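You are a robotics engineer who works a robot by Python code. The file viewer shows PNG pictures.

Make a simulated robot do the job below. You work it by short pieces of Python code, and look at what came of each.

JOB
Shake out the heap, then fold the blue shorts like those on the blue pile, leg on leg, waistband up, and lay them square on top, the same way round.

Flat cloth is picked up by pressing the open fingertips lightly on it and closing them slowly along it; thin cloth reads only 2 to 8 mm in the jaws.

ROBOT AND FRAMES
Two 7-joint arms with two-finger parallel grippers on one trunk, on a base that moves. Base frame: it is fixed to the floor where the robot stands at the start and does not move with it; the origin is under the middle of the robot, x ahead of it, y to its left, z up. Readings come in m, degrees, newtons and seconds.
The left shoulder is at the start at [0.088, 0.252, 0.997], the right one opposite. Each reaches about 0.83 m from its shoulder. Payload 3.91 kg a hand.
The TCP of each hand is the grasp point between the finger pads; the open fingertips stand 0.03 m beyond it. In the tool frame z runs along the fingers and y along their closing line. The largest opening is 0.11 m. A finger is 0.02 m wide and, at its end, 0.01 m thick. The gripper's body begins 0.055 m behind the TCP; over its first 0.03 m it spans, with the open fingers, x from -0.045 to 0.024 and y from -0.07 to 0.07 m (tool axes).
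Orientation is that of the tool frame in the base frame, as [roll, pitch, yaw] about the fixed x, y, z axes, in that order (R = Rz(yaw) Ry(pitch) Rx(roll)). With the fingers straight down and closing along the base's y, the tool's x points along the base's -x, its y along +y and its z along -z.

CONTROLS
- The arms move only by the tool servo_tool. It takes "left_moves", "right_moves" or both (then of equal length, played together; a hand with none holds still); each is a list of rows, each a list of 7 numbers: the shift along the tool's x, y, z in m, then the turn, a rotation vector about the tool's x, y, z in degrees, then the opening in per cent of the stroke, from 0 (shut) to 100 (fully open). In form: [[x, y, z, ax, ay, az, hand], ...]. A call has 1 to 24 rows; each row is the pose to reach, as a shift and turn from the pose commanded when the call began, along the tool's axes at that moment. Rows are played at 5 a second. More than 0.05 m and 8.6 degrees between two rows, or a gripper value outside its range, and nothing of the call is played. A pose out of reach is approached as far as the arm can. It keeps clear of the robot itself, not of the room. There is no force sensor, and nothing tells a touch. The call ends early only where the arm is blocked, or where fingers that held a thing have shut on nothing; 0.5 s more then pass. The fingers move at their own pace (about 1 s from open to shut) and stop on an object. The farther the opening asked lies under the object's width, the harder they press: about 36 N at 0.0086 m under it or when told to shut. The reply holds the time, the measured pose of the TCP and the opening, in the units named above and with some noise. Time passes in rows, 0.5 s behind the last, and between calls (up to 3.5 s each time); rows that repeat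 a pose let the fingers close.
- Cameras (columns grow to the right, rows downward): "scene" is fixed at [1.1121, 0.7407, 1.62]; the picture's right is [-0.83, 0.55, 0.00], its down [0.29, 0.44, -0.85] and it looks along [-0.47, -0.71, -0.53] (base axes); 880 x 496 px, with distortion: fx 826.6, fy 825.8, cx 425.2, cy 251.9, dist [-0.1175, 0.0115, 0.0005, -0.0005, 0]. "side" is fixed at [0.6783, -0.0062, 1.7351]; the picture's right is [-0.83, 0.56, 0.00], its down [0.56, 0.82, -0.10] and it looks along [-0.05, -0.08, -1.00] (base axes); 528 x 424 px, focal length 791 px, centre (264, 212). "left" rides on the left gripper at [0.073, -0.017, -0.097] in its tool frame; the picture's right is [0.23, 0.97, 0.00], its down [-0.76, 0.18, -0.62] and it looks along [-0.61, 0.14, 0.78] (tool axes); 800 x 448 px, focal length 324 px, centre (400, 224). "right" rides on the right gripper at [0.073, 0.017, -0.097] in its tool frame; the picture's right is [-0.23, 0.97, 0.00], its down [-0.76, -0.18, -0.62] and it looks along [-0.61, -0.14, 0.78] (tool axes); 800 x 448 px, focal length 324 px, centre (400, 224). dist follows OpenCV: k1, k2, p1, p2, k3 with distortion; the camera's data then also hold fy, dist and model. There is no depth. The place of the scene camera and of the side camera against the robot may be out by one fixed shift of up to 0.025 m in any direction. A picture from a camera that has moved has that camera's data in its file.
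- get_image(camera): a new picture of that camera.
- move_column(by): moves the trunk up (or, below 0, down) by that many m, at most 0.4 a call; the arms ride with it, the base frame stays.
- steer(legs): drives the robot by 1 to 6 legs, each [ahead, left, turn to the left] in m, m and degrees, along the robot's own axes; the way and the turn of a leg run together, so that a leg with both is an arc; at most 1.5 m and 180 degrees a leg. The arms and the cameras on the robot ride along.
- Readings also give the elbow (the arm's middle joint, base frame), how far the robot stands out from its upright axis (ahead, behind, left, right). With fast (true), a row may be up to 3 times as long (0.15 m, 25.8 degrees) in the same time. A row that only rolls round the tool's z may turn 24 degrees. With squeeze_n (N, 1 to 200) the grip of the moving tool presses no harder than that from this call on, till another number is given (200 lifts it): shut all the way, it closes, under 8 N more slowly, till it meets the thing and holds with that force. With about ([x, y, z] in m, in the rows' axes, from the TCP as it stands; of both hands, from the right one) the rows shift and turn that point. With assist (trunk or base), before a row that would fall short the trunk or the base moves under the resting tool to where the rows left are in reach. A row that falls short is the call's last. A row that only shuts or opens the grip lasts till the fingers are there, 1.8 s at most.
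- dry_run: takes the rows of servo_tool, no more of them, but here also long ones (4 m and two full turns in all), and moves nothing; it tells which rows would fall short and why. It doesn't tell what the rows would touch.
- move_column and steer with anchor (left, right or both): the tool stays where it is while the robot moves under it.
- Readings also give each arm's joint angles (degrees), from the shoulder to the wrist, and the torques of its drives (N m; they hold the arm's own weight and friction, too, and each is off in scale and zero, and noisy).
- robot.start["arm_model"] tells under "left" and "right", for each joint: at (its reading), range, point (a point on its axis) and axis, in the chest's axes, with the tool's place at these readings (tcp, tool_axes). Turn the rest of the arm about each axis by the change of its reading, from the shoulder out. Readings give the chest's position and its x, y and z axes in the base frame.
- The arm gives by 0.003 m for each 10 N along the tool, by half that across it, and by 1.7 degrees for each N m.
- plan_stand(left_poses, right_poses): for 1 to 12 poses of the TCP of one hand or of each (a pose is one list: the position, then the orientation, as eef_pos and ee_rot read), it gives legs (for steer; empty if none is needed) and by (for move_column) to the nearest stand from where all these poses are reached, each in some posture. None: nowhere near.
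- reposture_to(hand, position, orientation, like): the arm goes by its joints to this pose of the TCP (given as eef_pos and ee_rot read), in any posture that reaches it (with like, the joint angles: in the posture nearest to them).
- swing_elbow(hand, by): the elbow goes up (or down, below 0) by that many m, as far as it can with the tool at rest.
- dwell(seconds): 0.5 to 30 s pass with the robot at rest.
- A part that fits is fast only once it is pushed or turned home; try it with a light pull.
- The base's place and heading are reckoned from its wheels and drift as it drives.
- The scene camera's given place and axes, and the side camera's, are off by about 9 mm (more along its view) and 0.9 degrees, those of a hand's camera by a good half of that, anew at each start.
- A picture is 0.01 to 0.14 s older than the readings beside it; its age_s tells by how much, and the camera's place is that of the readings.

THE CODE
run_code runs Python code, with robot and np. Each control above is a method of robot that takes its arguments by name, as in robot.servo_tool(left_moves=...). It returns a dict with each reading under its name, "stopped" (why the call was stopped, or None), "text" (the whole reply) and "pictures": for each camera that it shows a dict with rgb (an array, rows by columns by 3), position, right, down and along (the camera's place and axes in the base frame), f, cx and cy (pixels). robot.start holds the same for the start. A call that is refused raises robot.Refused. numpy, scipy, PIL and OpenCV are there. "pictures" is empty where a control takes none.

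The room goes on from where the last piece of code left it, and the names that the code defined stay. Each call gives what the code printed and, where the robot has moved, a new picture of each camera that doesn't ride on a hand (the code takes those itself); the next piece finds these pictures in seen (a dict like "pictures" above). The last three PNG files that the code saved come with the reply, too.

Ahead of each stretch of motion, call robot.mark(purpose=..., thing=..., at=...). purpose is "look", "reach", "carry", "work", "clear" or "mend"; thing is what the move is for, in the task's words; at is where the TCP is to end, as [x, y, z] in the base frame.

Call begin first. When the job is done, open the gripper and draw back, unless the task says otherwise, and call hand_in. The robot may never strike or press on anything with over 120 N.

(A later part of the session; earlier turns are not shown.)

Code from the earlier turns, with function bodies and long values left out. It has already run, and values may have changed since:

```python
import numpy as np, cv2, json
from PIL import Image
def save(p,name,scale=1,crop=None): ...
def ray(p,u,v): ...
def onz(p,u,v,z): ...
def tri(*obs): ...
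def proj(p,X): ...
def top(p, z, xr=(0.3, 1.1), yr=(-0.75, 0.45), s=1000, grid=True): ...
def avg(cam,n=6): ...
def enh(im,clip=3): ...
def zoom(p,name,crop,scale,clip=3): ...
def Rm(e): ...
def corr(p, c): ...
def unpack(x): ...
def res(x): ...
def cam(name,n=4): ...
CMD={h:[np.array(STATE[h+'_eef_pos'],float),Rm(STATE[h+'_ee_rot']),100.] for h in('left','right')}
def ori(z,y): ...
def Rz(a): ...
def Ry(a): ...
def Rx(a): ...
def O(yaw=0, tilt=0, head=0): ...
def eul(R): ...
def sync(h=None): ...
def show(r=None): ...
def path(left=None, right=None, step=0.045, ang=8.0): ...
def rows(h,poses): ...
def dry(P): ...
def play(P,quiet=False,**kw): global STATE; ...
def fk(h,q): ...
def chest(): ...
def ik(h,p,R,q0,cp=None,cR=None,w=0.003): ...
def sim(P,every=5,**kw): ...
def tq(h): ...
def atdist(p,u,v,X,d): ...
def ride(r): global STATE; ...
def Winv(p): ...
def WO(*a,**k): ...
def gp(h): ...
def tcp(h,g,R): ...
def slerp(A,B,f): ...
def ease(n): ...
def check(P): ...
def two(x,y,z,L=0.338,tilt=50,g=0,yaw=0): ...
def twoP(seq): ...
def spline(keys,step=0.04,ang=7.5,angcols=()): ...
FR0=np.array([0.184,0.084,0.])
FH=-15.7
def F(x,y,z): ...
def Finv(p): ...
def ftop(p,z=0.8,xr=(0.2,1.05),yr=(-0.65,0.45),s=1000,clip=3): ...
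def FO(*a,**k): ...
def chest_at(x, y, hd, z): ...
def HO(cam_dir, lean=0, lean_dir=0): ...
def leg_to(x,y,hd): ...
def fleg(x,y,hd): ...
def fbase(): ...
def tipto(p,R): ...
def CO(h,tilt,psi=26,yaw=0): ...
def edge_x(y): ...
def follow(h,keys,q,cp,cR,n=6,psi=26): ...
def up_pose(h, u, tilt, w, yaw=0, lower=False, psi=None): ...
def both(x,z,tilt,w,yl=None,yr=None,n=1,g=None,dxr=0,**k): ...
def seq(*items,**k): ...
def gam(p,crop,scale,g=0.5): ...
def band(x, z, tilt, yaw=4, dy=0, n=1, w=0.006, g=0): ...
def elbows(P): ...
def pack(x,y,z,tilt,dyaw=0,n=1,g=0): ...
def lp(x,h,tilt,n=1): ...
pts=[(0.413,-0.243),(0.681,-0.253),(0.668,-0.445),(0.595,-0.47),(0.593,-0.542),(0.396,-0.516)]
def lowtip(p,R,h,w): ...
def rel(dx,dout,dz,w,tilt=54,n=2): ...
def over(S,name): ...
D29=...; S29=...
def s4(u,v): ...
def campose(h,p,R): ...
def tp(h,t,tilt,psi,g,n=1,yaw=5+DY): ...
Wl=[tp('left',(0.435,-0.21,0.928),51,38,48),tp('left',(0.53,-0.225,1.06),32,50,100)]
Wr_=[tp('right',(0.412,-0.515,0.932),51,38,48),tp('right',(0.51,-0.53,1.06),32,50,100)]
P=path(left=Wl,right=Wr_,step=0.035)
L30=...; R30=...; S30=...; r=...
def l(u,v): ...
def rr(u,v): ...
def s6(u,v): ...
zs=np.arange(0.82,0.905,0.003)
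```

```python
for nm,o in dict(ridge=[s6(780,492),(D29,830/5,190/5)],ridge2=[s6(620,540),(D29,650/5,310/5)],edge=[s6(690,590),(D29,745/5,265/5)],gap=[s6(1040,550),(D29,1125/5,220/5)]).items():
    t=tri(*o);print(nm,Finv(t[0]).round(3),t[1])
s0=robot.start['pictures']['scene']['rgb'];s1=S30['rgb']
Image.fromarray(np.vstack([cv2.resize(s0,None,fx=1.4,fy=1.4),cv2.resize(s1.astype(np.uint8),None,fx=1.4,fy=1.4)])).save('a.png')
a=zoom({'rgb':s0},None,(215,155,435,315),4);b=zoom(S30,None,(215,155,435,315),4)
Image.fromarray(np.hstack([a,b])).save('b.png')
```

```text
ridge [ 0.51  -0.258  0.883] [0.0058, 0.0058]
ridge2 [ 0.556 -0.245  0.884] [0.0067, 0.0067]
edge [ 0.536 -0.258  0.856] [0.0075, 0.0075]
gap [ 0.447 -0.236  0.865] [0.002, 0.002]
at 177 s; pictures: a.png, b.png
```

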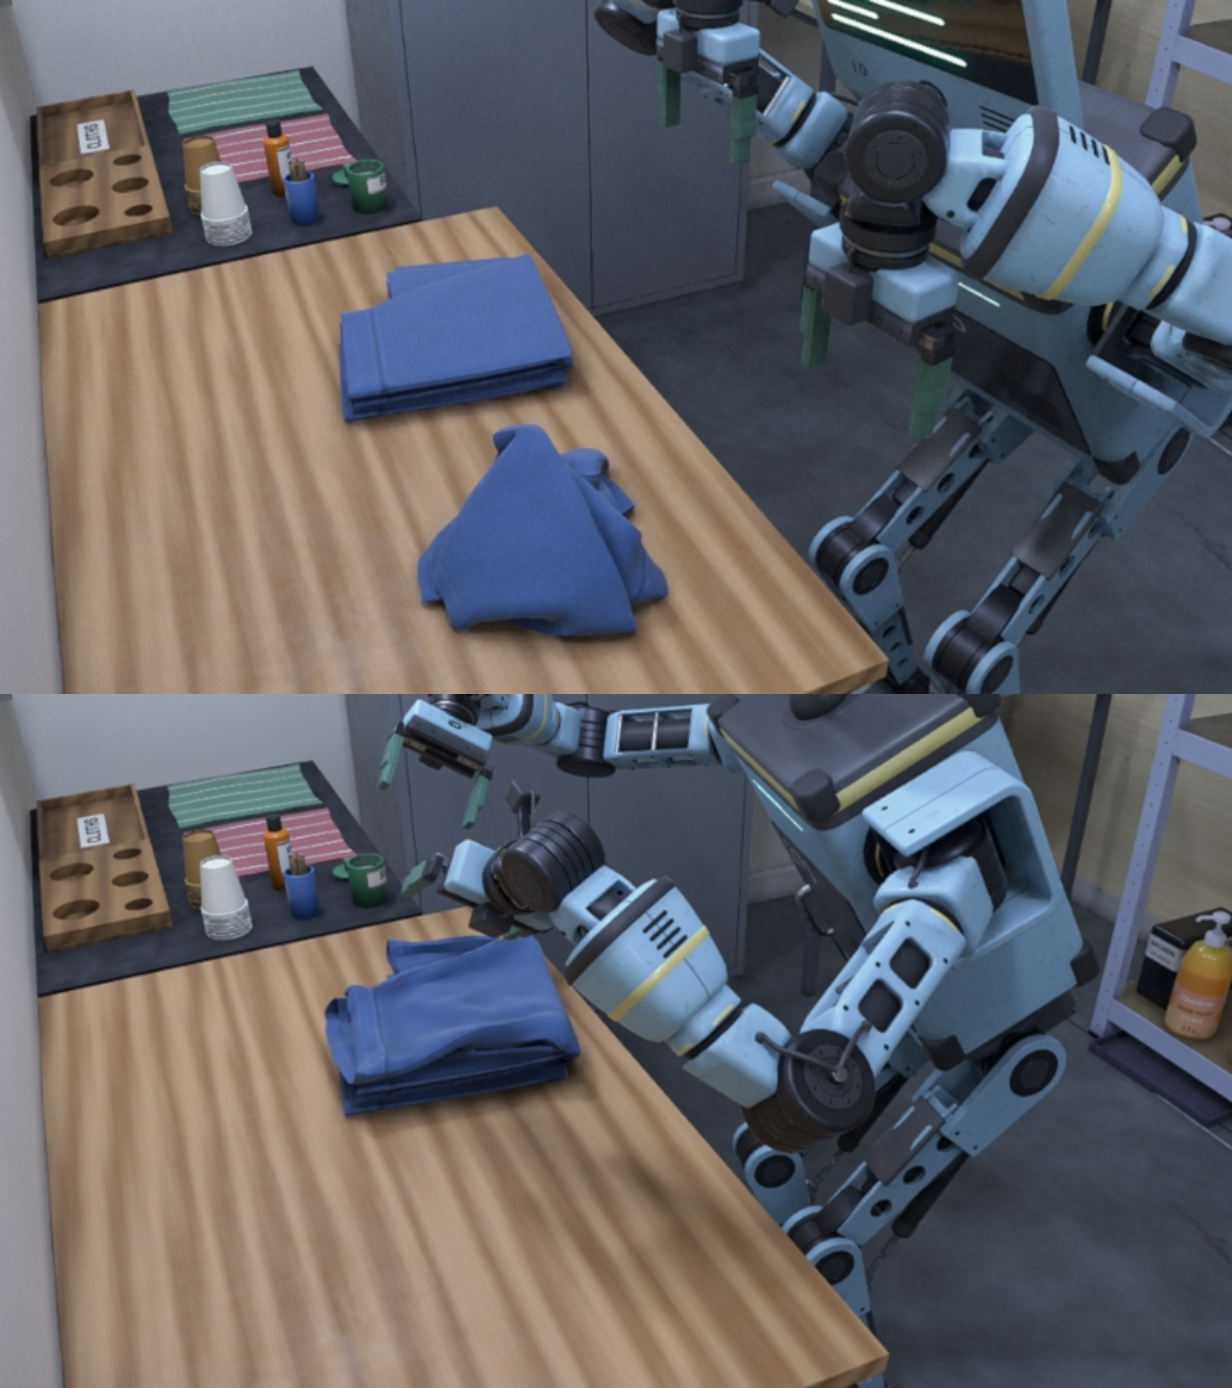

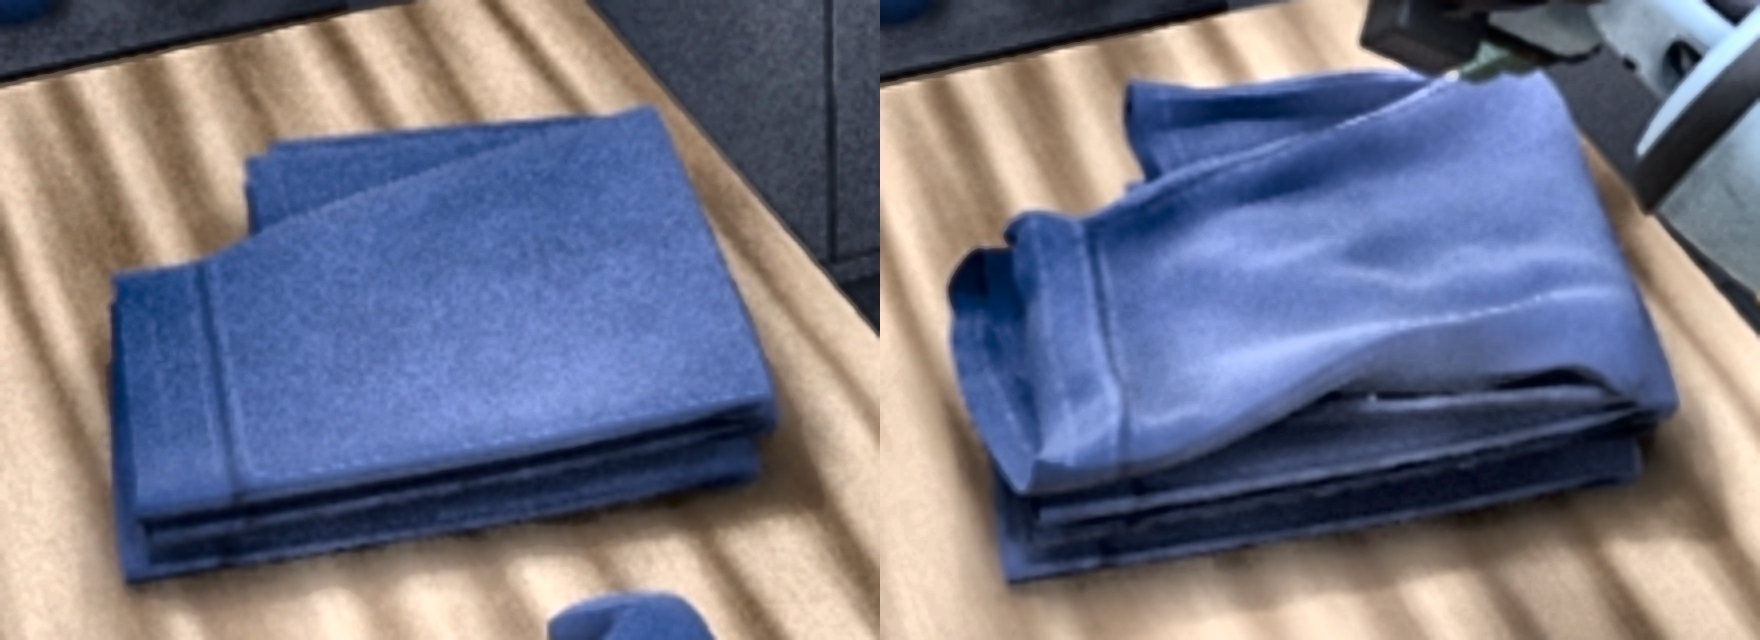

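```python
L31=cam('left',16);R31=cam('right',16)
def gtop(p,z,xr,yr,s):
    xs=np.arange(xr[1],xr[0],-1/s);ys=np.arange(yr[1],yr[0],-1/s)
    Y,X=np.meshgrid(ys,xs);Pw=np.stack([X,Y,np.full_like(X,z)],-1)@Rz(FH).T+FR0
    uv=proj(p,Pw).astype(np.float32)
    g=np.log(p['rgb'].astype(np.float32).mean(2)+5)
    return cv2.remap(g,uv[...,0],uv[...,1],cv2.INTER_CUBIC)
def hmap(A,B,xr=(0.37,0.70),yr=(-0.57,-0.21),s=1000,win=7):
    zs=np.arange(0.825,0.905,0.0007);C=[]
    hp=lambda g: cv2.GaussianBlur(g,(0,0),0.9)-cv2.GaussianBlur(g,(0,0),3)
    bl=lambda g: cv2.GaussianBlur(g,(0,0),win)
    for z in zs:
        a=hp(gtop(A,z,xr,yr,s));b=hp(gtop(B,z,xr,yr,s))
        a=a/np.sqrt(cv2.GaussianBlur(a*a,(0,0),3)+1e-7);b=b/np.sqrt(cv2.GaussianBlur(b*b,(0,0),3)+1e-7)
        c=[bl(a*np.roll(b,d,0))/np.sqrt(bl(a*a)*bl(b*b)+1e-9) for d in range(-4,5)]
        C.append(np.array(c))
    C=np.array(C);sc=C.max(0).mean((1,2));d=sc.argmax();print('row shift scores',sc.round(3))
    C=C[:,max(d-1,0):d+2].max(1)
    return zs[C.argmax(0)],C.max(0)
Z,Q=hmap(L31,R31)
col=cv2.applyColorMap(np.clip((Z-0.83)/0.07*255,0,255).astype(np.uint8),cv2.COLORMAP_JET)[...,::-1].copy();col[Q<0.35]=0
col=cv2.resize(col,None,fx=2.5,fy=2.5,interpolation=cv2.INTER_NEAREST)
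t=ftop(L31,0.865,(0.37,0.70),(-0.57,-0.21),2500)
Image.fromarray(np.hstack([col[:t.shape[0]],t[:col.shape[0]]])).save('a.png')
np.set_printoptions(linewidth=200)
print('y',np.arange(-0.25,-0.53,-0.02).round(2))
for x in np.arange(0.66,0.39,-0.02):
    i=int(round((0.70-x)*1000));print(round(x,2),[int(round(Z[i,j]*1000)) if Q[i,j]>0.35 else 0 for j in range(40,320,20)])
```

```text
row shift scores [16.365 12.562  8.582  3.407  0.439  0.443  0.41   0.359  0.334]
y [-0.25 -0.27 -0.29 -0.31 -0.33 -0.35 -0.37 -0.39 -0.41 -0.43 -0.45 -0.47 -0.49 -0.51 -0.53]
0.66 [847, 847, 843, 855, 855, 859, 890, 905, 905, 0, 0, 825, 825, 830]
0.64 [857, 845, 861, 868, 876, 885, 873, 0, 0, 0, 0, 0, 0, 868]
0.62 [0, 902, 0, 880, 880, 889, 882, 885, 879, 0, 0, 0, 825, 878]
0.6 [0, 0, 0, 0, 905, 904, 899, 0, 880, 844, 0, 838, 835, 843]
0.58 [880, 0, 0, 0, 0, 0, 0, 0, 0, 872, 857, 0, 868, 876]
0.56 [880, 0, 0, 0, 0, 0, 0, 0, 0, 873, 860, 842, 871, 872]
0.54 [880, 0, 0, 0, 0, 0, 0, 0, 0, 885, 875, 842, 863, 871]
0.52 [880, 886, 847, 0, 0, 0, 0, 0, 0, 884, 875, 877, 857, 869]
0.5 [0, 0, 0, 0, 0, 0, 896, 0, 0, 0, 875, 876, 859, 827]
0.48 [0, 0, 0, 0, 0, 0, 0, 0, 848, 0, 873, 873, 0, 859]
0.46 [0, 0, 0, 0, 0, 0, 0, 0, 0, 863, 885, 0, 852, 835]
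0.44 [0, 0, 0, 0, 0, 0, 0, 0, 0, 0, 905, 0, 0, 0]
0.42 [0, 854, 0, 0, 0, 853, 0, 0, 0, 0, 0, 0, 864, 0]
0.4 [902, 0, 0, 0, 0, 0, 0, 0, 0, 0, 841, 0, 0, 0]
at 177 s; pictures: a.png
```

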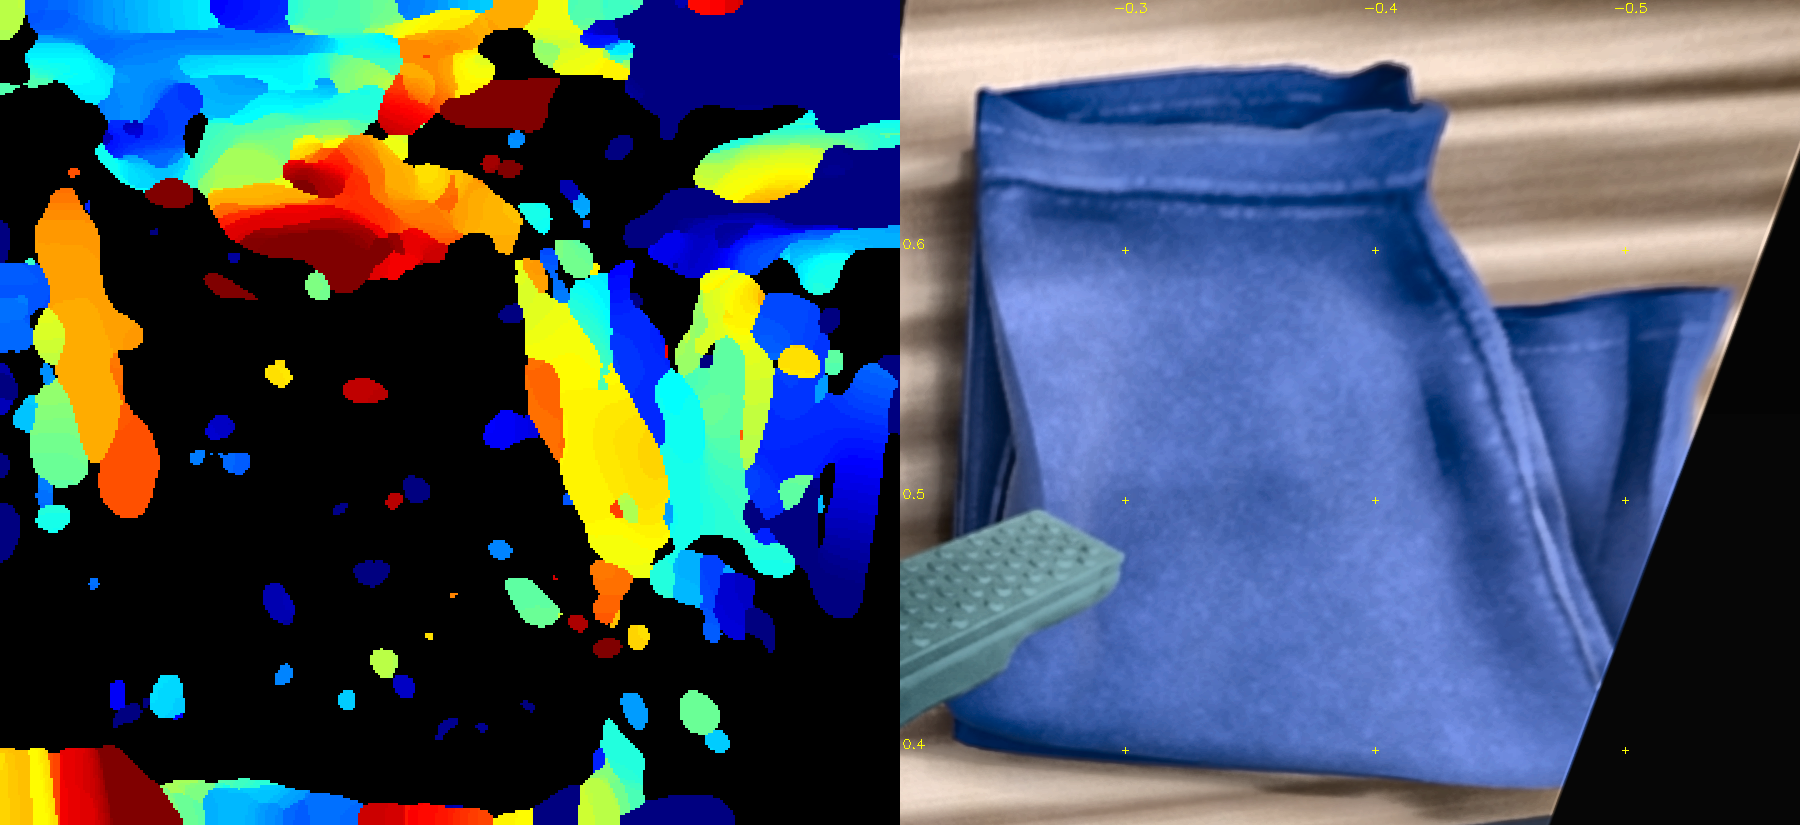

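```python
def hmap(A,B,xr=(0.37,0.70),yr=(-0.57,-0.21),s=1000,win=9):
    zs=np.arange(0.835,0.90,0.0007);C=[]
    hp=lambda g: cv2.GaussianBlur(g,(0,0),1.0)-cv2.GaussianBlur(g,(0,0),3.5)
    bl=lambda g: cv2.GaussianBlur(g,(0,0),win)
    for z in zs:
        a=hp(gtop(A,z,xr,yr,s));b=hp(gtop(B,z,xr,yr,s))
        a=a/np.sqrt(cv2.GaussianBlur(a*a,(0,0),3)+1e-7);b=b/np.sqrt(cv2.GaussianBlur(b*b,(0,0),3)+1e-7)
        na=bl(a*a)+1e-3;c=[]
        for d in range(-4,5):
            bb=np.roll(b,d,0);c.append(bl(a*bb)/np.sqrt(na*(bl(bb*bb)+1e-3)))
        C.append(np.array(c))
    C=np.array(C);sc=C.max(0)[:,110:280,100:210].mean((1,2));d=sc.argmax();print('row shift scores',sc.round(3))
    C=C[:,max(d-1,0):d+2].max(1)
    return zs[C.argmax(0)],C.max(0)
Z,Q=hmap(L31,R31)
col=cv2.applyColorMap(np.clip((Z-0.83)/0.07*255,0,255).astype(np.uint8),cv2.COLORMAP_JET)[...,::-1].copy();col[Q<0.25]=0
col=cv2.resize(col,None,fx=2.5,fy=2.5,interpolation=cv2.INTER_NEAREST)
t=ftop(R31,0.865,(0.37,0.70),(-0.57,-0.21),2500)
Image.fromarray(np.hstack([col[:t.shape[0]],t[:col.shape[0]]])).save('a.png')
print('y',np.arange(-0.25,-0.53,-0.02).round(2))
for x in np.arange(0.66,0.39,-0.02):
    i=int(round((0.70-x)*1000));print(round(x,2),[int(round(Z[i,j]*1000)) if Q[i,j]>0.25 else 0 for j in range(40,320,20)])
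```

```text
row shift scores [0.202 0.2   0.239 0.36  0.511 0.551 0.453 0.29  0.217]
y [-0.25 -0.27 -0.29 -0.31 -0.33 -0.35 -0.37 -0.39 -0.41 -0.43 -0.45 -0.47 -0.49 -0.51 -0.53]
0.66 [0, 855, 839, 839, 840, 841, 861, 860, 897, 899, 895, 0, 0, 0]
0.64 [0, 861, 843, 841, 838, 835, 864, 868, 896, 899, 878, 0, 0, 851]
0.62 [0, 867, 854, 853, 853, 854, 858, 868, 0, 860, 0, 0, 835, 0]
0.6 [0, 858, 855, 854, 853, 854, 857, 859, 881, 0, 0, 0, 0, 835]
0.58 [881, 868, 865, 856, 855, 884, 863, 849, 862, 874, 858, 857, 856, 863]
0.56 [880, 869, 865, 857, 857, 863, 864, 864, 864, 874, 861, 857, 856, 863]
0.54 [880, 873, 0, 860, 860, 864, 863, 862, 863, 885, 876, 859, 857, 870]
0.52 [881, 886, 873, 862, 863, 864, 862, 861, 860, 876, 876, 878, 860, 841]
0.5 [886, 886, 866, 862, 862, 857, 859, 859, 858, 868, 876, 877, 859, 861]
0.48 [0, 0, 0, 862, 861, 856, 855, 856, 856, 857, 875, 875, 859, 859]
0.46 [0, 0, 0, 862, 862, 857, 856, 856, 856, 857, 0, 861, 846, 837]
0.44 [0, 0, 869, 869, 862, 859, 859, 859, 857, 858, 877, 878, 847, 838]
0.42 [839, 839, 871, 870, 867, 864, 864, 864, 864, 862, 868, 850, 862, 0]
0.4 [835, 839, 845, 849, 865, 864, 864, 864, 865, 867, 871, 0, 862, 0]
at 177 s; pictures: a.png
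```

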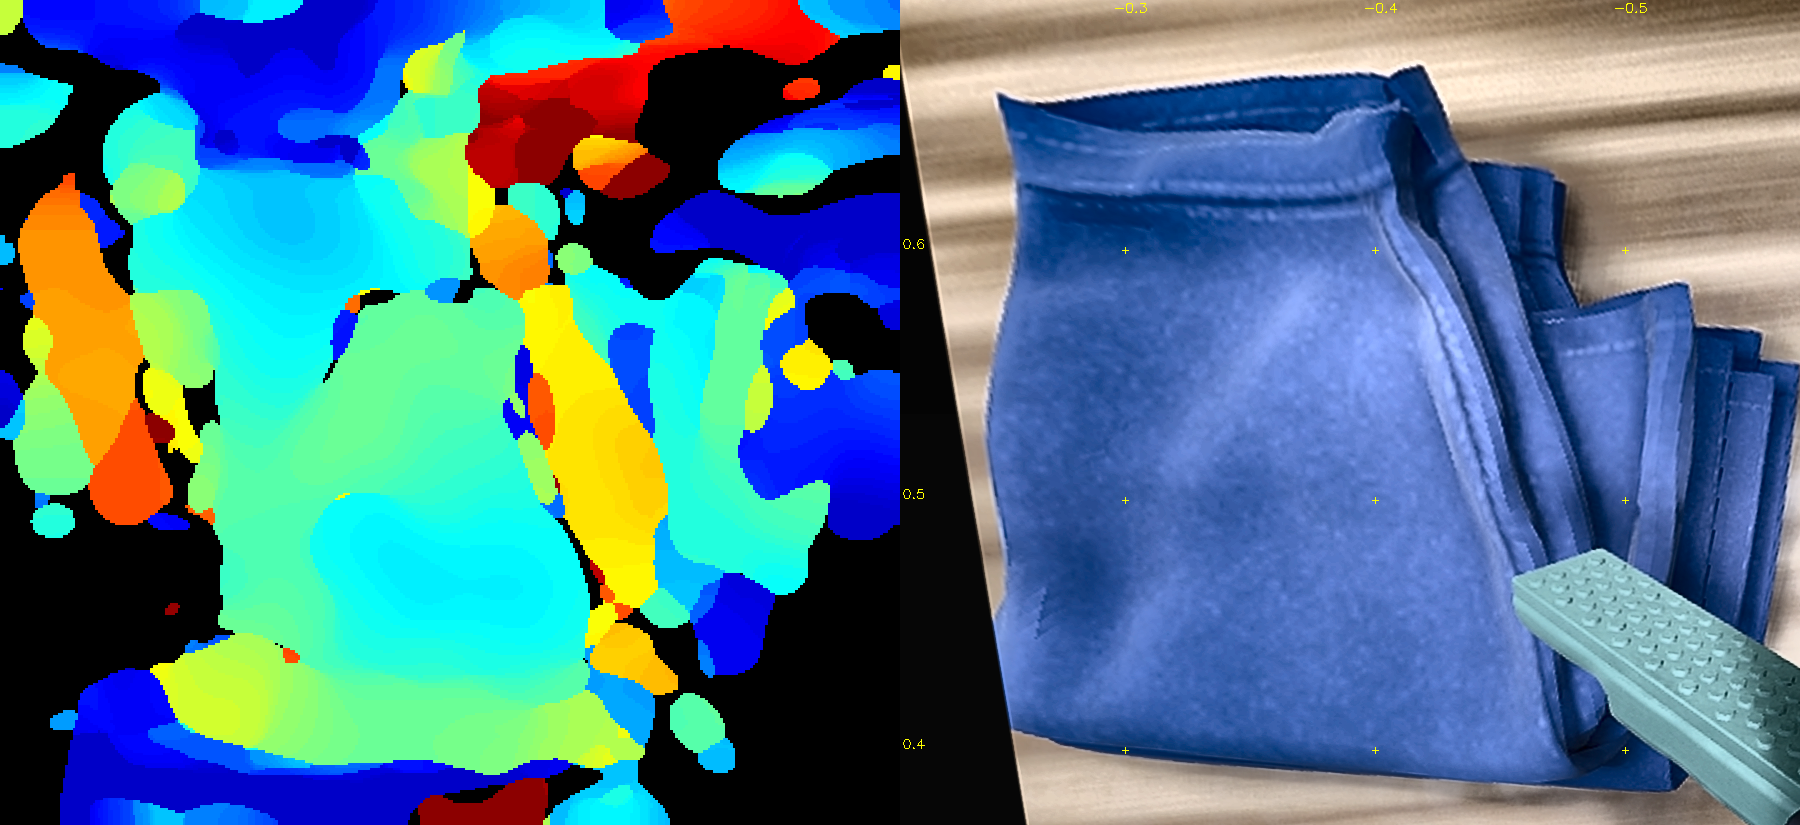

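```python
def pat(z,dl=0,dr=0,n=1,tilt=0):
    return (tp('left',(0.527,-0.274+dl,z),tilt,22,0.055/0.11*100,n,yaw=5),tp('right',(0.522,-0.445-dr,z),tilt,22,0.075/0.11*100,n,yaw=16))
Wp=[pat(0.93,n=2),pat(0.89,n=2),pat(0.858,0.004,0.008,n=4)]
P=seq(*Wp,step=0.04);r=dry(P);elbows(P)
for h,w in zip(('left','right'),Wp[-1]):
    for s in(-1,1): print(h,Finv(w[0]+w[1]@np.array([0,s*(w[2]*0.0011/2+0.005),0.03])).round(3))
    print(' cam',Finv(w[0]+w[1]@np.array([0.073,0,-0.097])).round(3))
im=ftop(D29,0.88,(0.37,0.70),(-0.57,-0.21),2500);im2=ftop(R31,0.877,(0.37,0.70),(-0.57,-0.21),2500);im3=ftop(L31,0.88,(0.37,0.70),(-0.57,-0.21),2500)
for h,w in zip(('left','right'),Wp[1]):
    for s in(-1,1):
        q=Finv(w[0]+w[1]@np.array([0,s*(w[2]*0.0011/2+0.005),0.03]))
        for i in(im,im2,im3): cv2.circle(i,(int((-0.21-q[1])*2500),int((0.70-q[0])*2500)),14,(255,0,0),2)
Image.fromarray(np.hstack([im[:,:400],im3[:,:400],im2])).save('a.png')
```

```text
12 rows: every row is in reach
left elbow lowest [0.323 0.035 0.978] last [0.323 0.035 0.978]
right elbow lowest [ 0.291 -0.702  1.014] last [ 0.291 -0.702  1.014]
left [ 0.559 -0.267  0.858]
left [ 0.495 -0.273  0.858]
 cam [ 0.529 -0.29   1.003]
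right [ 0.481 -0.465  0.858]
right [ 0.563 -0.441  0.858]
 cam [ 0.516 -0.434  1.003]
at 177 s; pictures: scene, side, a.png
```

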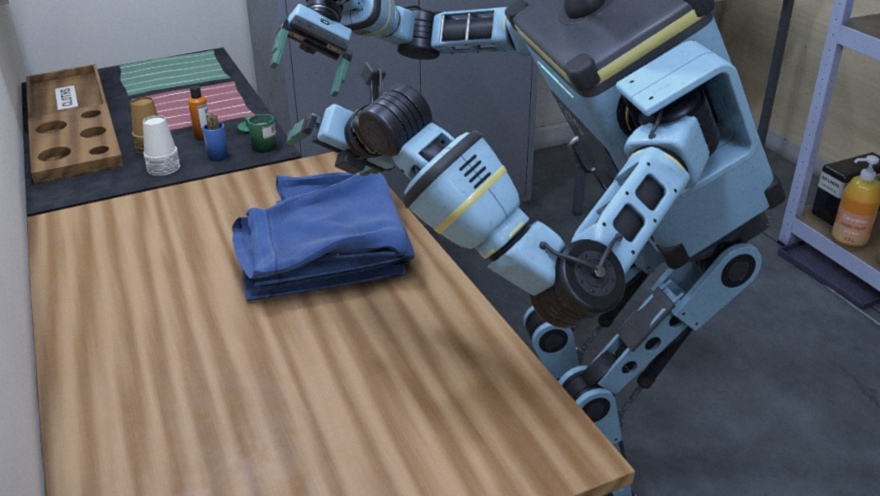

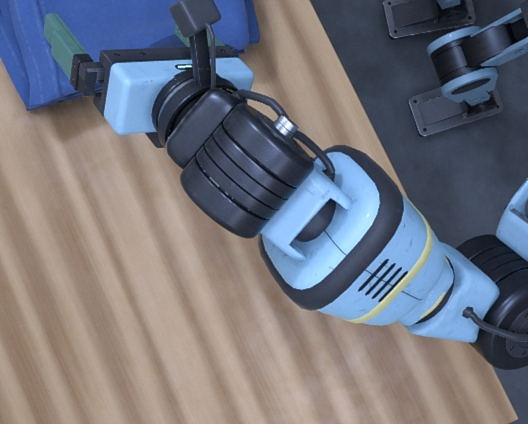

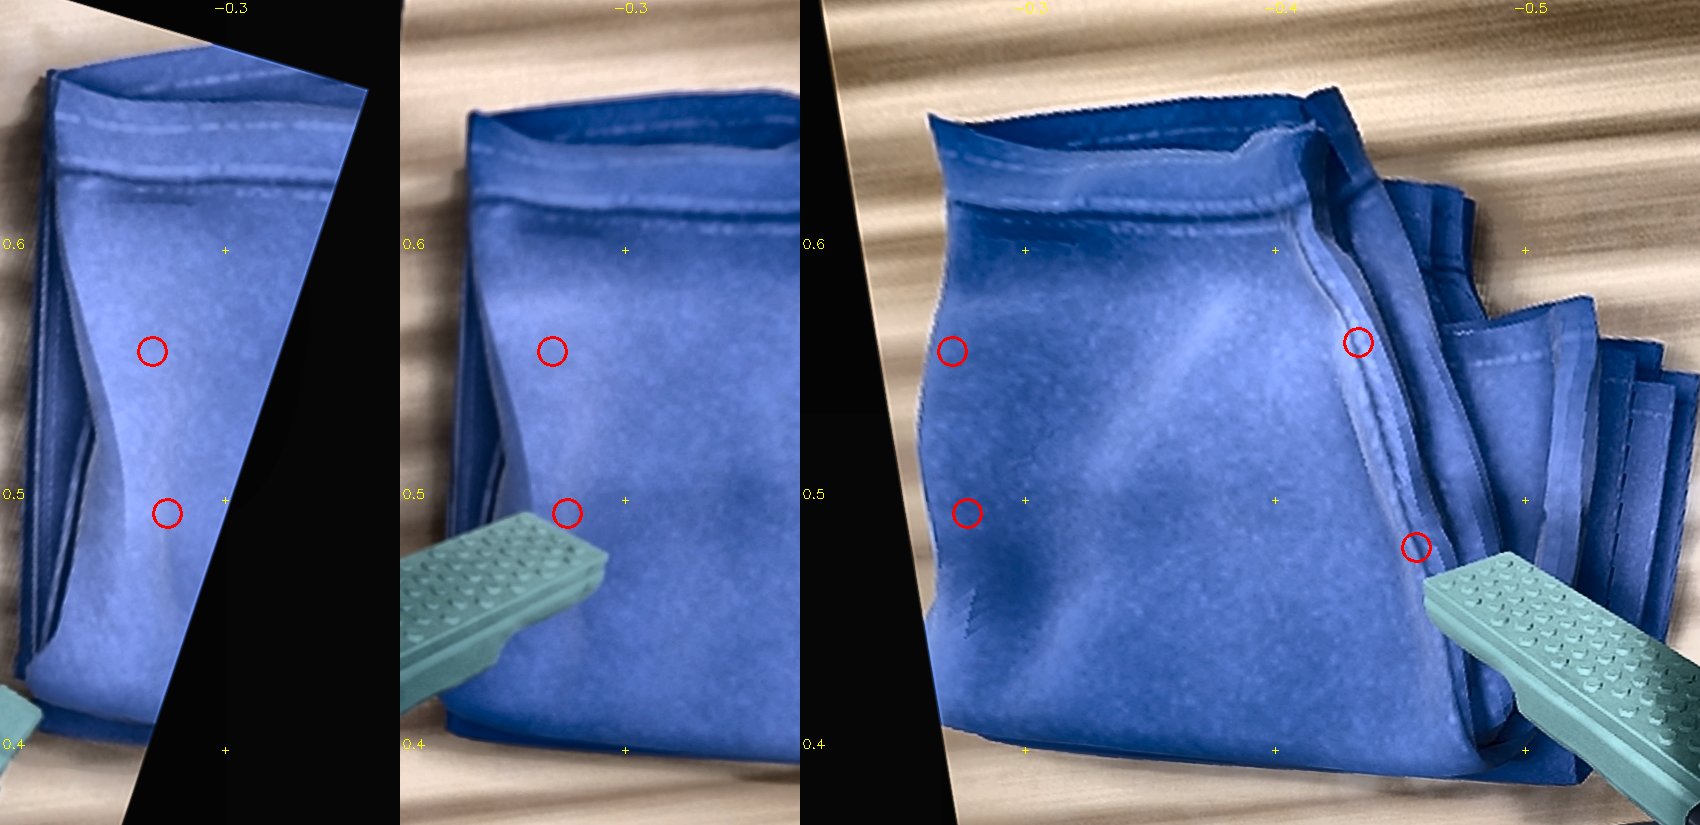

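```python
def pat(z,dl=0,dr=0,n=1,dzr=0):
    return (tp('left',(0.527,-0.269+dl,z),0,22,50,n,yaw=7),tp('right',(0.522,-0.445-dr,z+dzr),0,22,68,n,yaw=16))
Wp=[pat(0.93,n=2),pat(0.89,n=2),pat(0.857,0.008,0.009,n=4,dzr=0.003)]
P=seq(*Wp,step=0.04);r=dry(P)
if 'every row is in reach' in r['text']:
    robot.mark(purpose='work',thing='pat the folded blue shorts flat',at=[float(v) for v in Wp[-1][0][0]])
    r=play(P)
    S32=cam('scene');D32=cam('side');L32=cam('left');R32=cam('right')
    a=zoom(L32,None,(0,0,800,448),1.3);b=zoom(R32,None,(0,0,800,448),1.3)
    Image.fromarray(np.vstack([a,b])).save('a.png')
    zoom(S32,'c.png',(215,135,435,315),5)
```

```text
12 rows: every row is in reach
t 180.1 stopped None base [0.0369, -0.2104, -20.4] chest [0.0876, -0.2319, 1.1047]
  left [0.622, -0.2982, 0.8867] [180.0, -22.4, -98.9] w 0.0545 err [-0.0004  0.0006  0.0019] q [94.4, 30.7, -56.8, 89.7, -102.4, 88.1, -28.0]
  right [0.5634, -0.5049, 0.8887] [179.6, -22.1, 90.6] w 0.075 err [-0.0003  0.0007  0.0009] q [103.7, 21.2, -65.9, 70.4, -90.6, 91.7, -64.8]
at 180 s; pictures: scene, side, a.png, c.png
```

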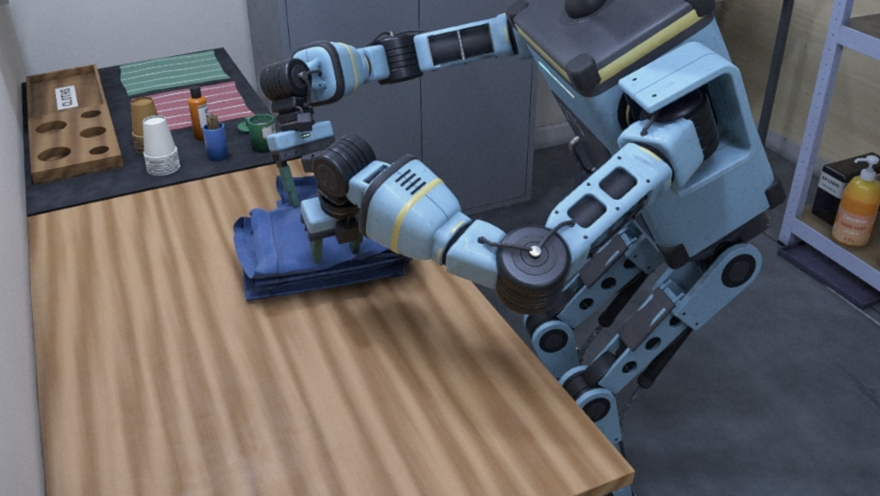

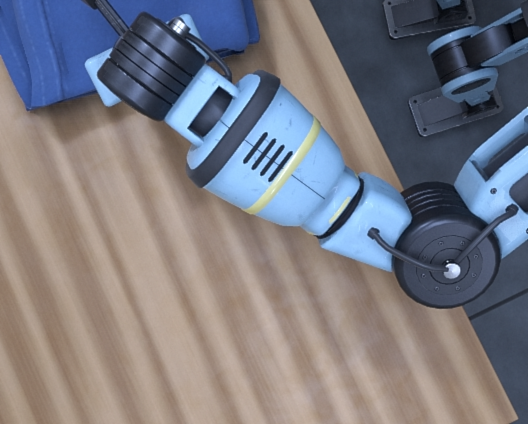

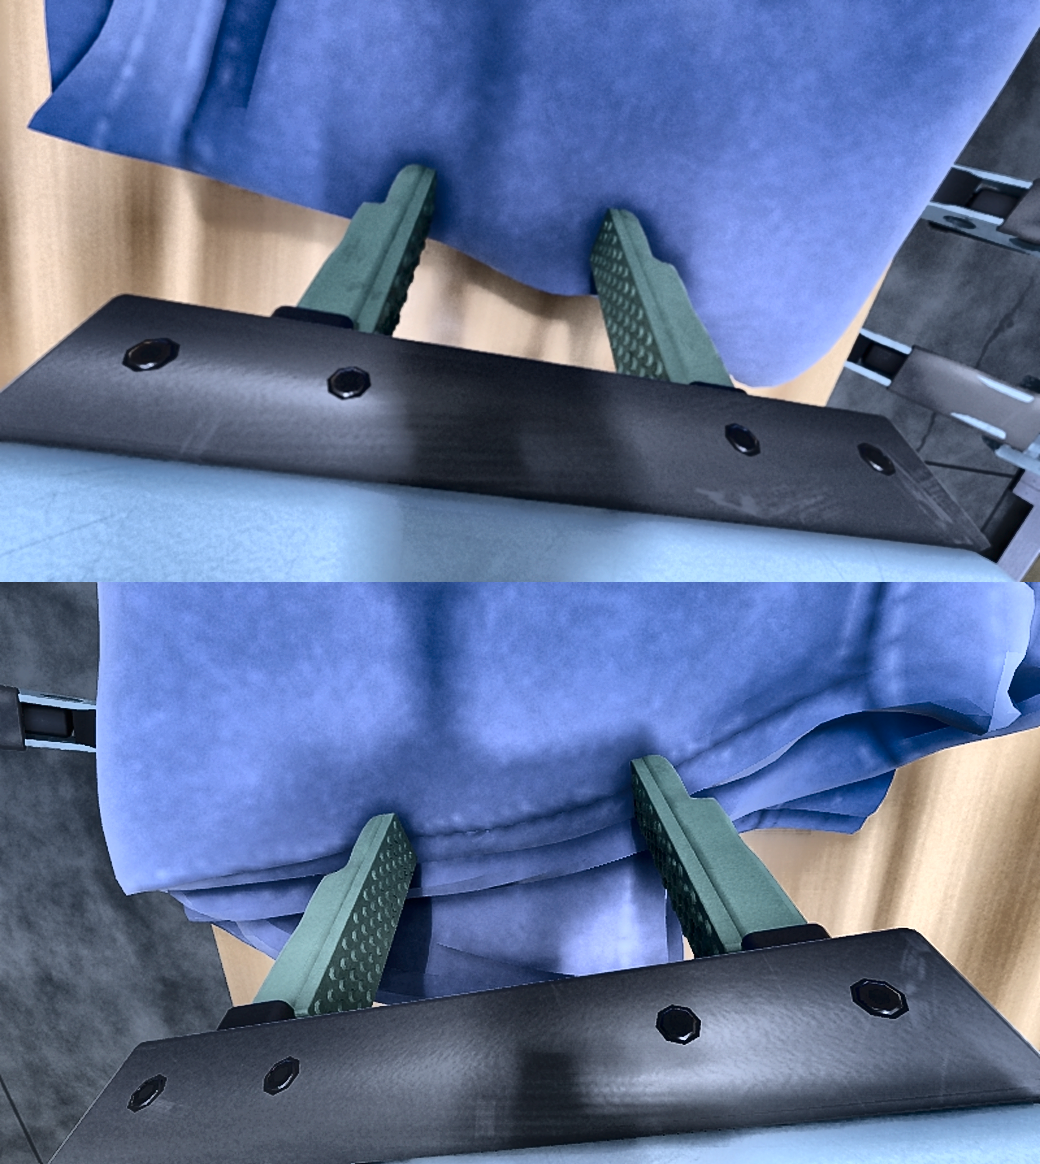

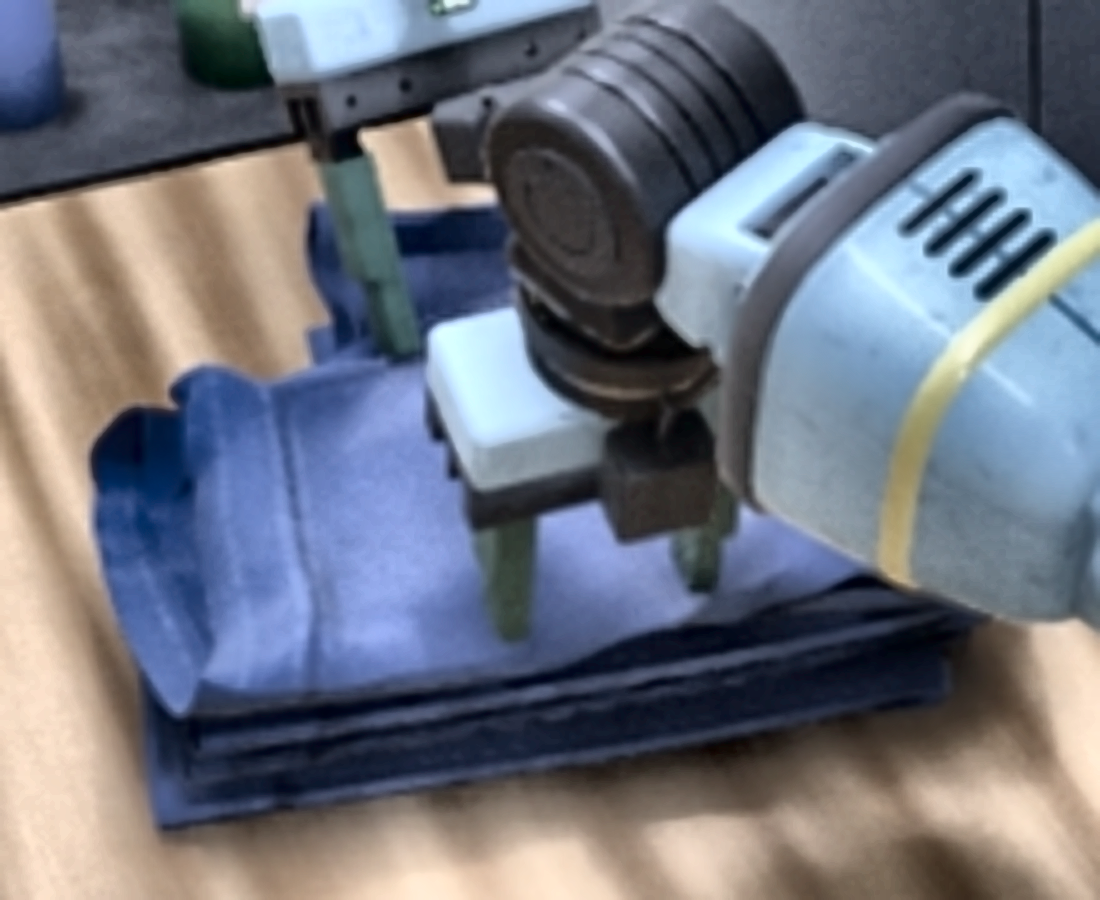

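```python
Wq=[tp('right',(0.522,-0.456,0.892),0,22,68,2,yaw=14),tp('right',(0.525,-0.508,0.897),0,22,62,2,yaw=7),tp('right',(0.525,-0.514,0.88),0,22,62,1,yaw=6),tp('right',(0.525,-0.526,0.853),0,22,62,4,yaw=6)]
P=path(right=Wq,step=0.035);r=dry(P)
if 'every row is in reach' in r['text']:
    robot.mark(purpose='work',thing='pat the leg edge of the blue shorts flat',at=[float(v) for v in Wq[-1][0]])
    r=play(P)
    R33=cam('right')
    Wl=[tp('left',(0.527,-0.259,0.90),0,22,50,3,yaw=7),tp('left',(0.53,-0.225,1.06),30,48,100)]
    Wr_=[tp('right',(0.525,-0.528,0.90),0,22,62,3,yaw=6),tp('right',(0.51,-0.53,1.06),30,48,100)]
    P=path(left=Wl,right=Wr_,step=0.035);r=dry(P)
    if 'every row is in reach' in r['text']:
        robot.mark(purpose='clear',thing='folded blue shorts',at=[float(v) for v in Wl[-1][0]])
        r=play(P)
        S34=cam('scene');D34=cam('side');L34=cam('left',12);R34=cam('right',12)
        c=ftop(L34,0.855,(0.33,0.75),(-0.6,-0.18),1800);d=ftop(R34,0.855,(0.33,0.75),(-0.6,-0.18),1800)
        Image.fromarray(np.hstack([c,d])).save('b.png')
        a=zoom(S30,None,(215,155,435,315),4);b=zoom(S34,None,(215,155,435,315),4)
        Image.fromarray(np.hstack([a,b])).save('c.png')
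        zoom(R33,'a.png',(0,0,800,448),1.4)
```

```text
9 rows: every row is in reach
t 182.5 stopped None base [0.0369, -0.2104, -20.4] chest [0.0876, -0.2319, 1.1046]
  left [0.6221, -0.2978, 0.886] [-179.9, -22.3, -98.9] w 0.0545 err [-0.0003  0.001   0.0012] q [94.3, 30.8, -56.8, 89.8, -102.5, 88.1, -28.0]
  right [0.5448, -0.5758, 0.8817] [179.8, -21.9, 80.3] w 0.0685 err [-0.0004 -0.0003  0.0009] q [101.4, 30.7, -64.1, 74.8, -90.8, 89.9, -60.4]
9 rows: every row is in reach
t 184.8 stopped None base [0.0369, -0.2104, -20.4] chest [0.088, -0.2319, 1.1046]
  left [0.632, -0.2509, 1.0781] [-138.8, -40.1, -140.6] w 0.1099 err [-0.0001  0.0007  0.0007] q [94.0, 43.0, -35.0, 101.7, -86.3, 76.0, -55.9]
  right [0.5138, -0.5812, 1.0778] [139.3, -40.0, 97.7] w 0.1096 err [-0.0003  0.0002  0.0004] q [98.6, 47.1, -42.7, 101.2, -83.0, 70.7, -55.6]
at 185 s; pictures: scene, side, b.png, c.png, a.png
```

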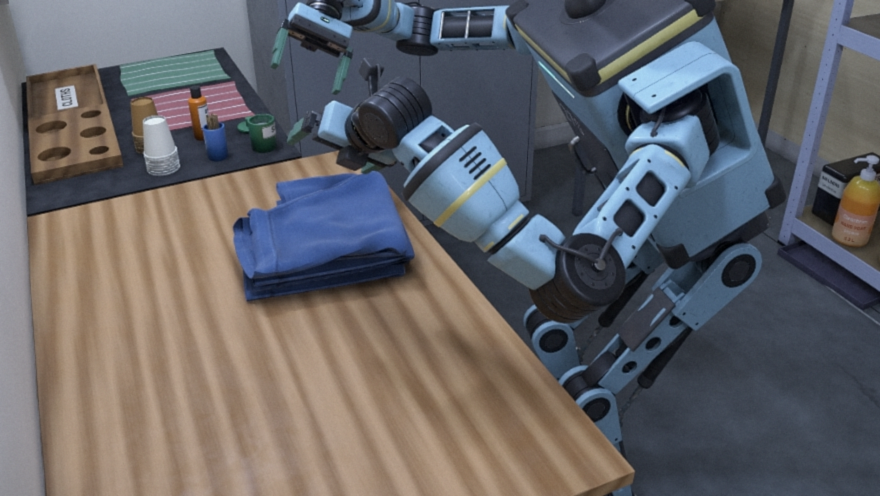

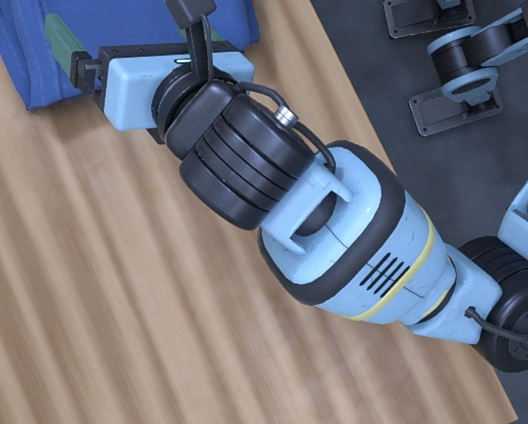

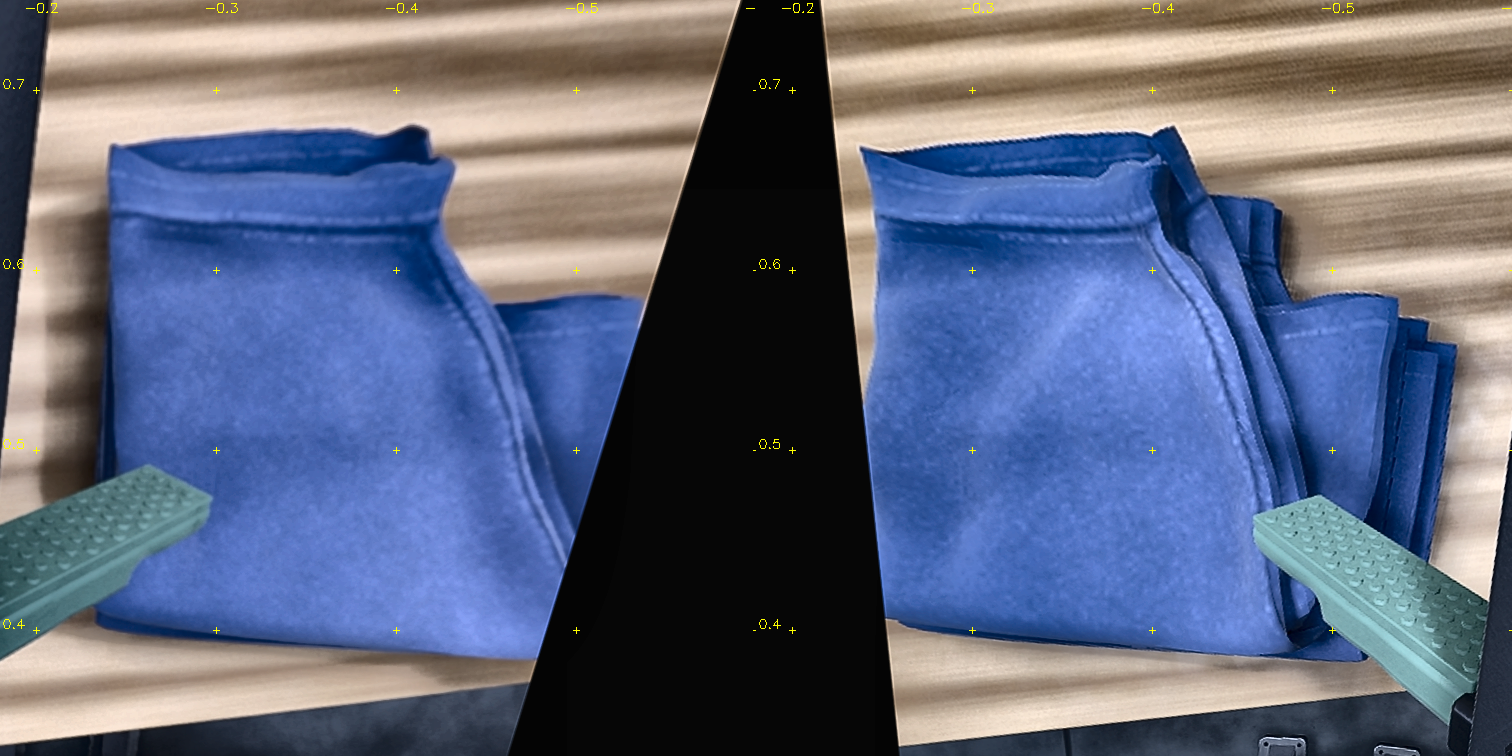

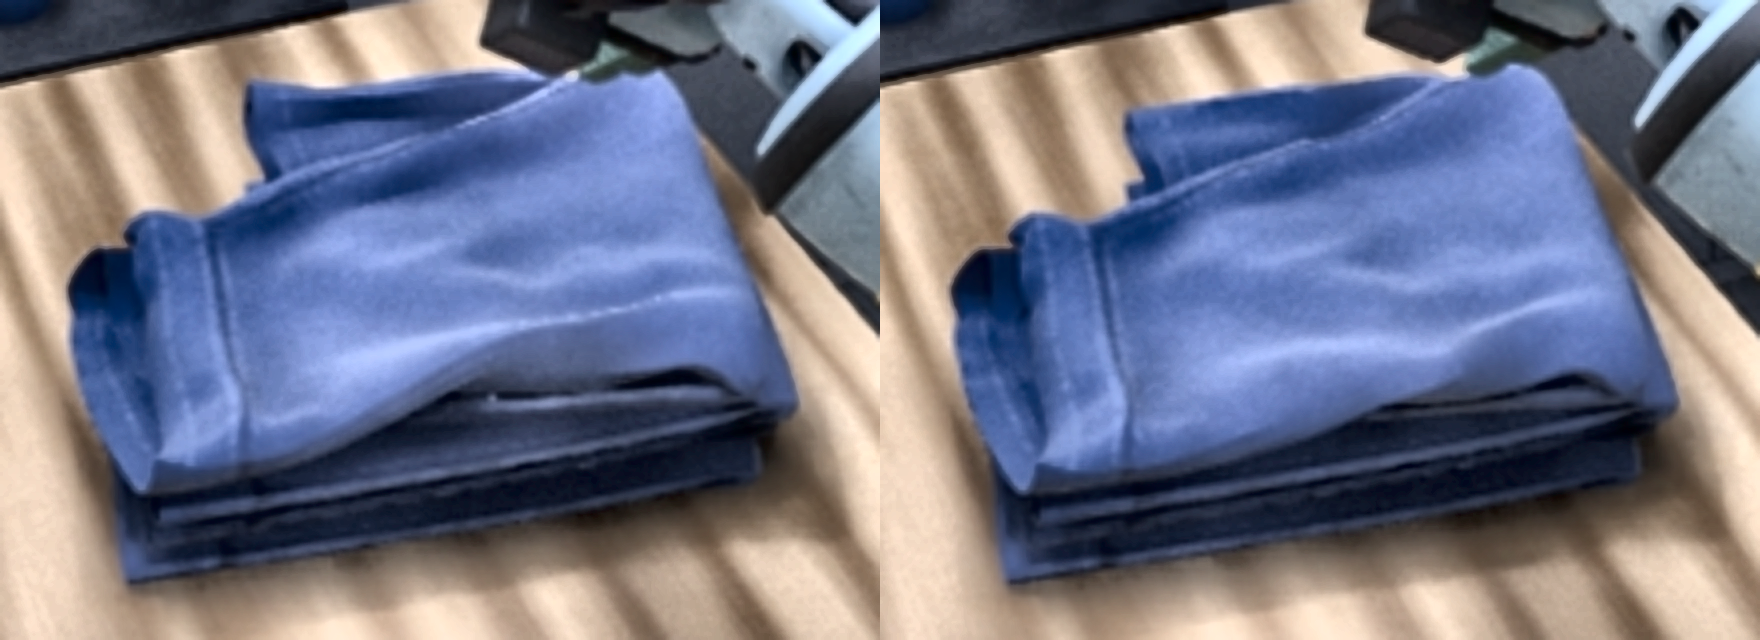

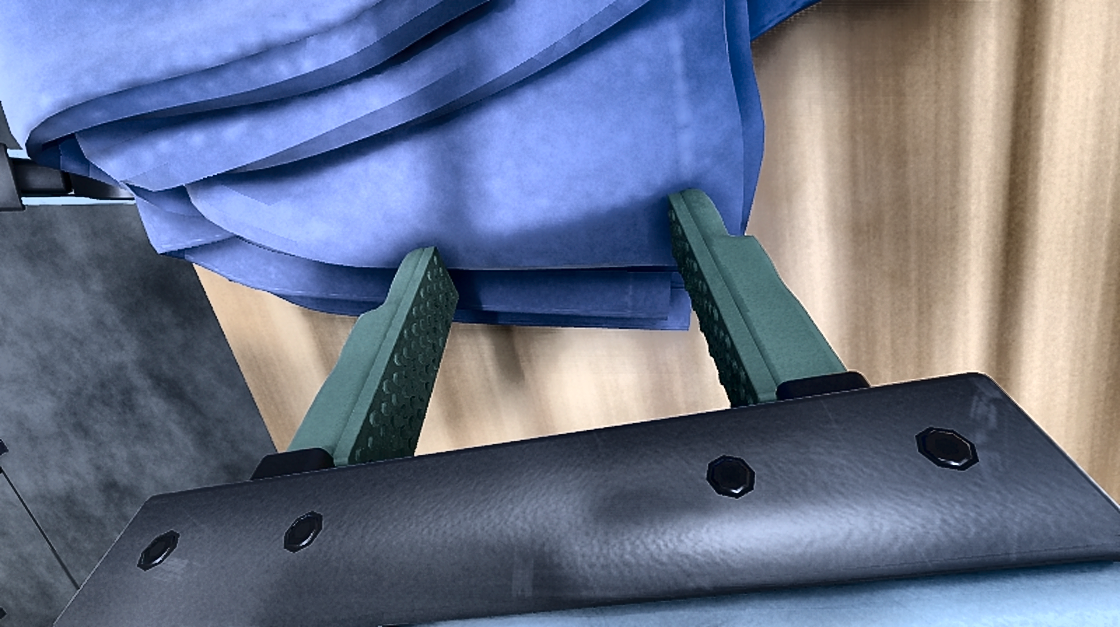

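```python
Z,Q=hmap(L34,R34)
col=cv2.applyColorMap(np.clip((Z-0.83)/0.07*255,0,255).astype(np.uint8),cv2.COLORMAP_JET)[...,::-1].copy();col[Q<0.3]=0
col=cv2.resize(col,None,fx=2.5,fy=2.5,interpolation=cv2.INTER_NEAREST)
t=ftop(R34,0.865,(0.37,0.70),(-0.57,-0.21),2500)
Image.fromarray(np.hstack([col[:t.shape[0]],t[:col.shape[0]]])).save('a.png')
print('y',np.arange(-0.25,-0.53,-0.02).round(2))
for x in np.arange(0.66,0.39,-0.02):
    i=int(round((0.70-x)*1000));print(round(x,2),[int(round(Z[i,j]*1000)) if Q[i,j]>0.3 else 0 for j in range(40,320,20)])
a=zoom(L34,None,(200,0,700,280),2.5);b=zoom(R34,None,(100,0,600,300),2.5)
Image.fromarray(np.vstack([a,b])).save('b.png')
```

```text
row shift scores [0.2   0.199 0.259 0.439 0.575 0.56  0.404 0.245 0.203]
y [-0.25 -0.27 -0.29 -0.31 -0.33 -0.35 -0.37 -0.39 -0.41 -0.43 -0.45 -0.47 -0.49 -0.51 -0.53]
0.66 [856, 852, 840, 839, 846, 846, 860, 858, 898, 895, 899, 0, 0, 0]
0.64 [857, 855, 853, 847, 845, 862, 864, 864, 895, 899, 0, 0, 0, 857]
0.62 [864, 862, 853, 852, 851, 862, 864, 869, 874, 0, 0, 0, 835, 835]
0.6 [864, 856, 855, 853, 851, 853, 855, 856, 876, 839, 0, 0, 850, 0]
0.58 [862, 862, 857, 855, 855, 0, 0, 0, 0, 853, 836, 0, 855, 856]
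0.56 [861, 863, 861, 857, 856, 862, 862, 862, 862, 866, 855, 856, 856, 857]
0.54 [860, 865, 862, 858, 860, 862, 862, 861, 860, 867, 881, 855, 855, 856]
0.52 [858, 866, 861, 860, 862, 862, 861, 859, 858, 858, 868, 856, 855, 855]
0.5 [857, 863, 861, 861, 860, 856, 857, 857, 856, 857, 867, 872, 857, 0]
0.48 [0, 0, 859, 860, 860, 855, 855, 855, 855, 855, 866, 873, 858, 841]
0.46 [0, 0, 0, 861, 860, 857, 855, 855, 855, 855, 0, 0, 848, 841]
0.44 [0, 838, 867, 866, 861, 859, 857, 857, 856, 856, 899, 0, 0, 0]
0.42 [0, 856, 868, 867, 864, 862, 862, 862, 862, 865, 867, 848, 0, 0]
0.4 [835, 836, 841, 846, 864, 863, 862, 863, 864, 866, 869, 0, 0, 0]
at 185 s; pictures: a.png, b.png
```

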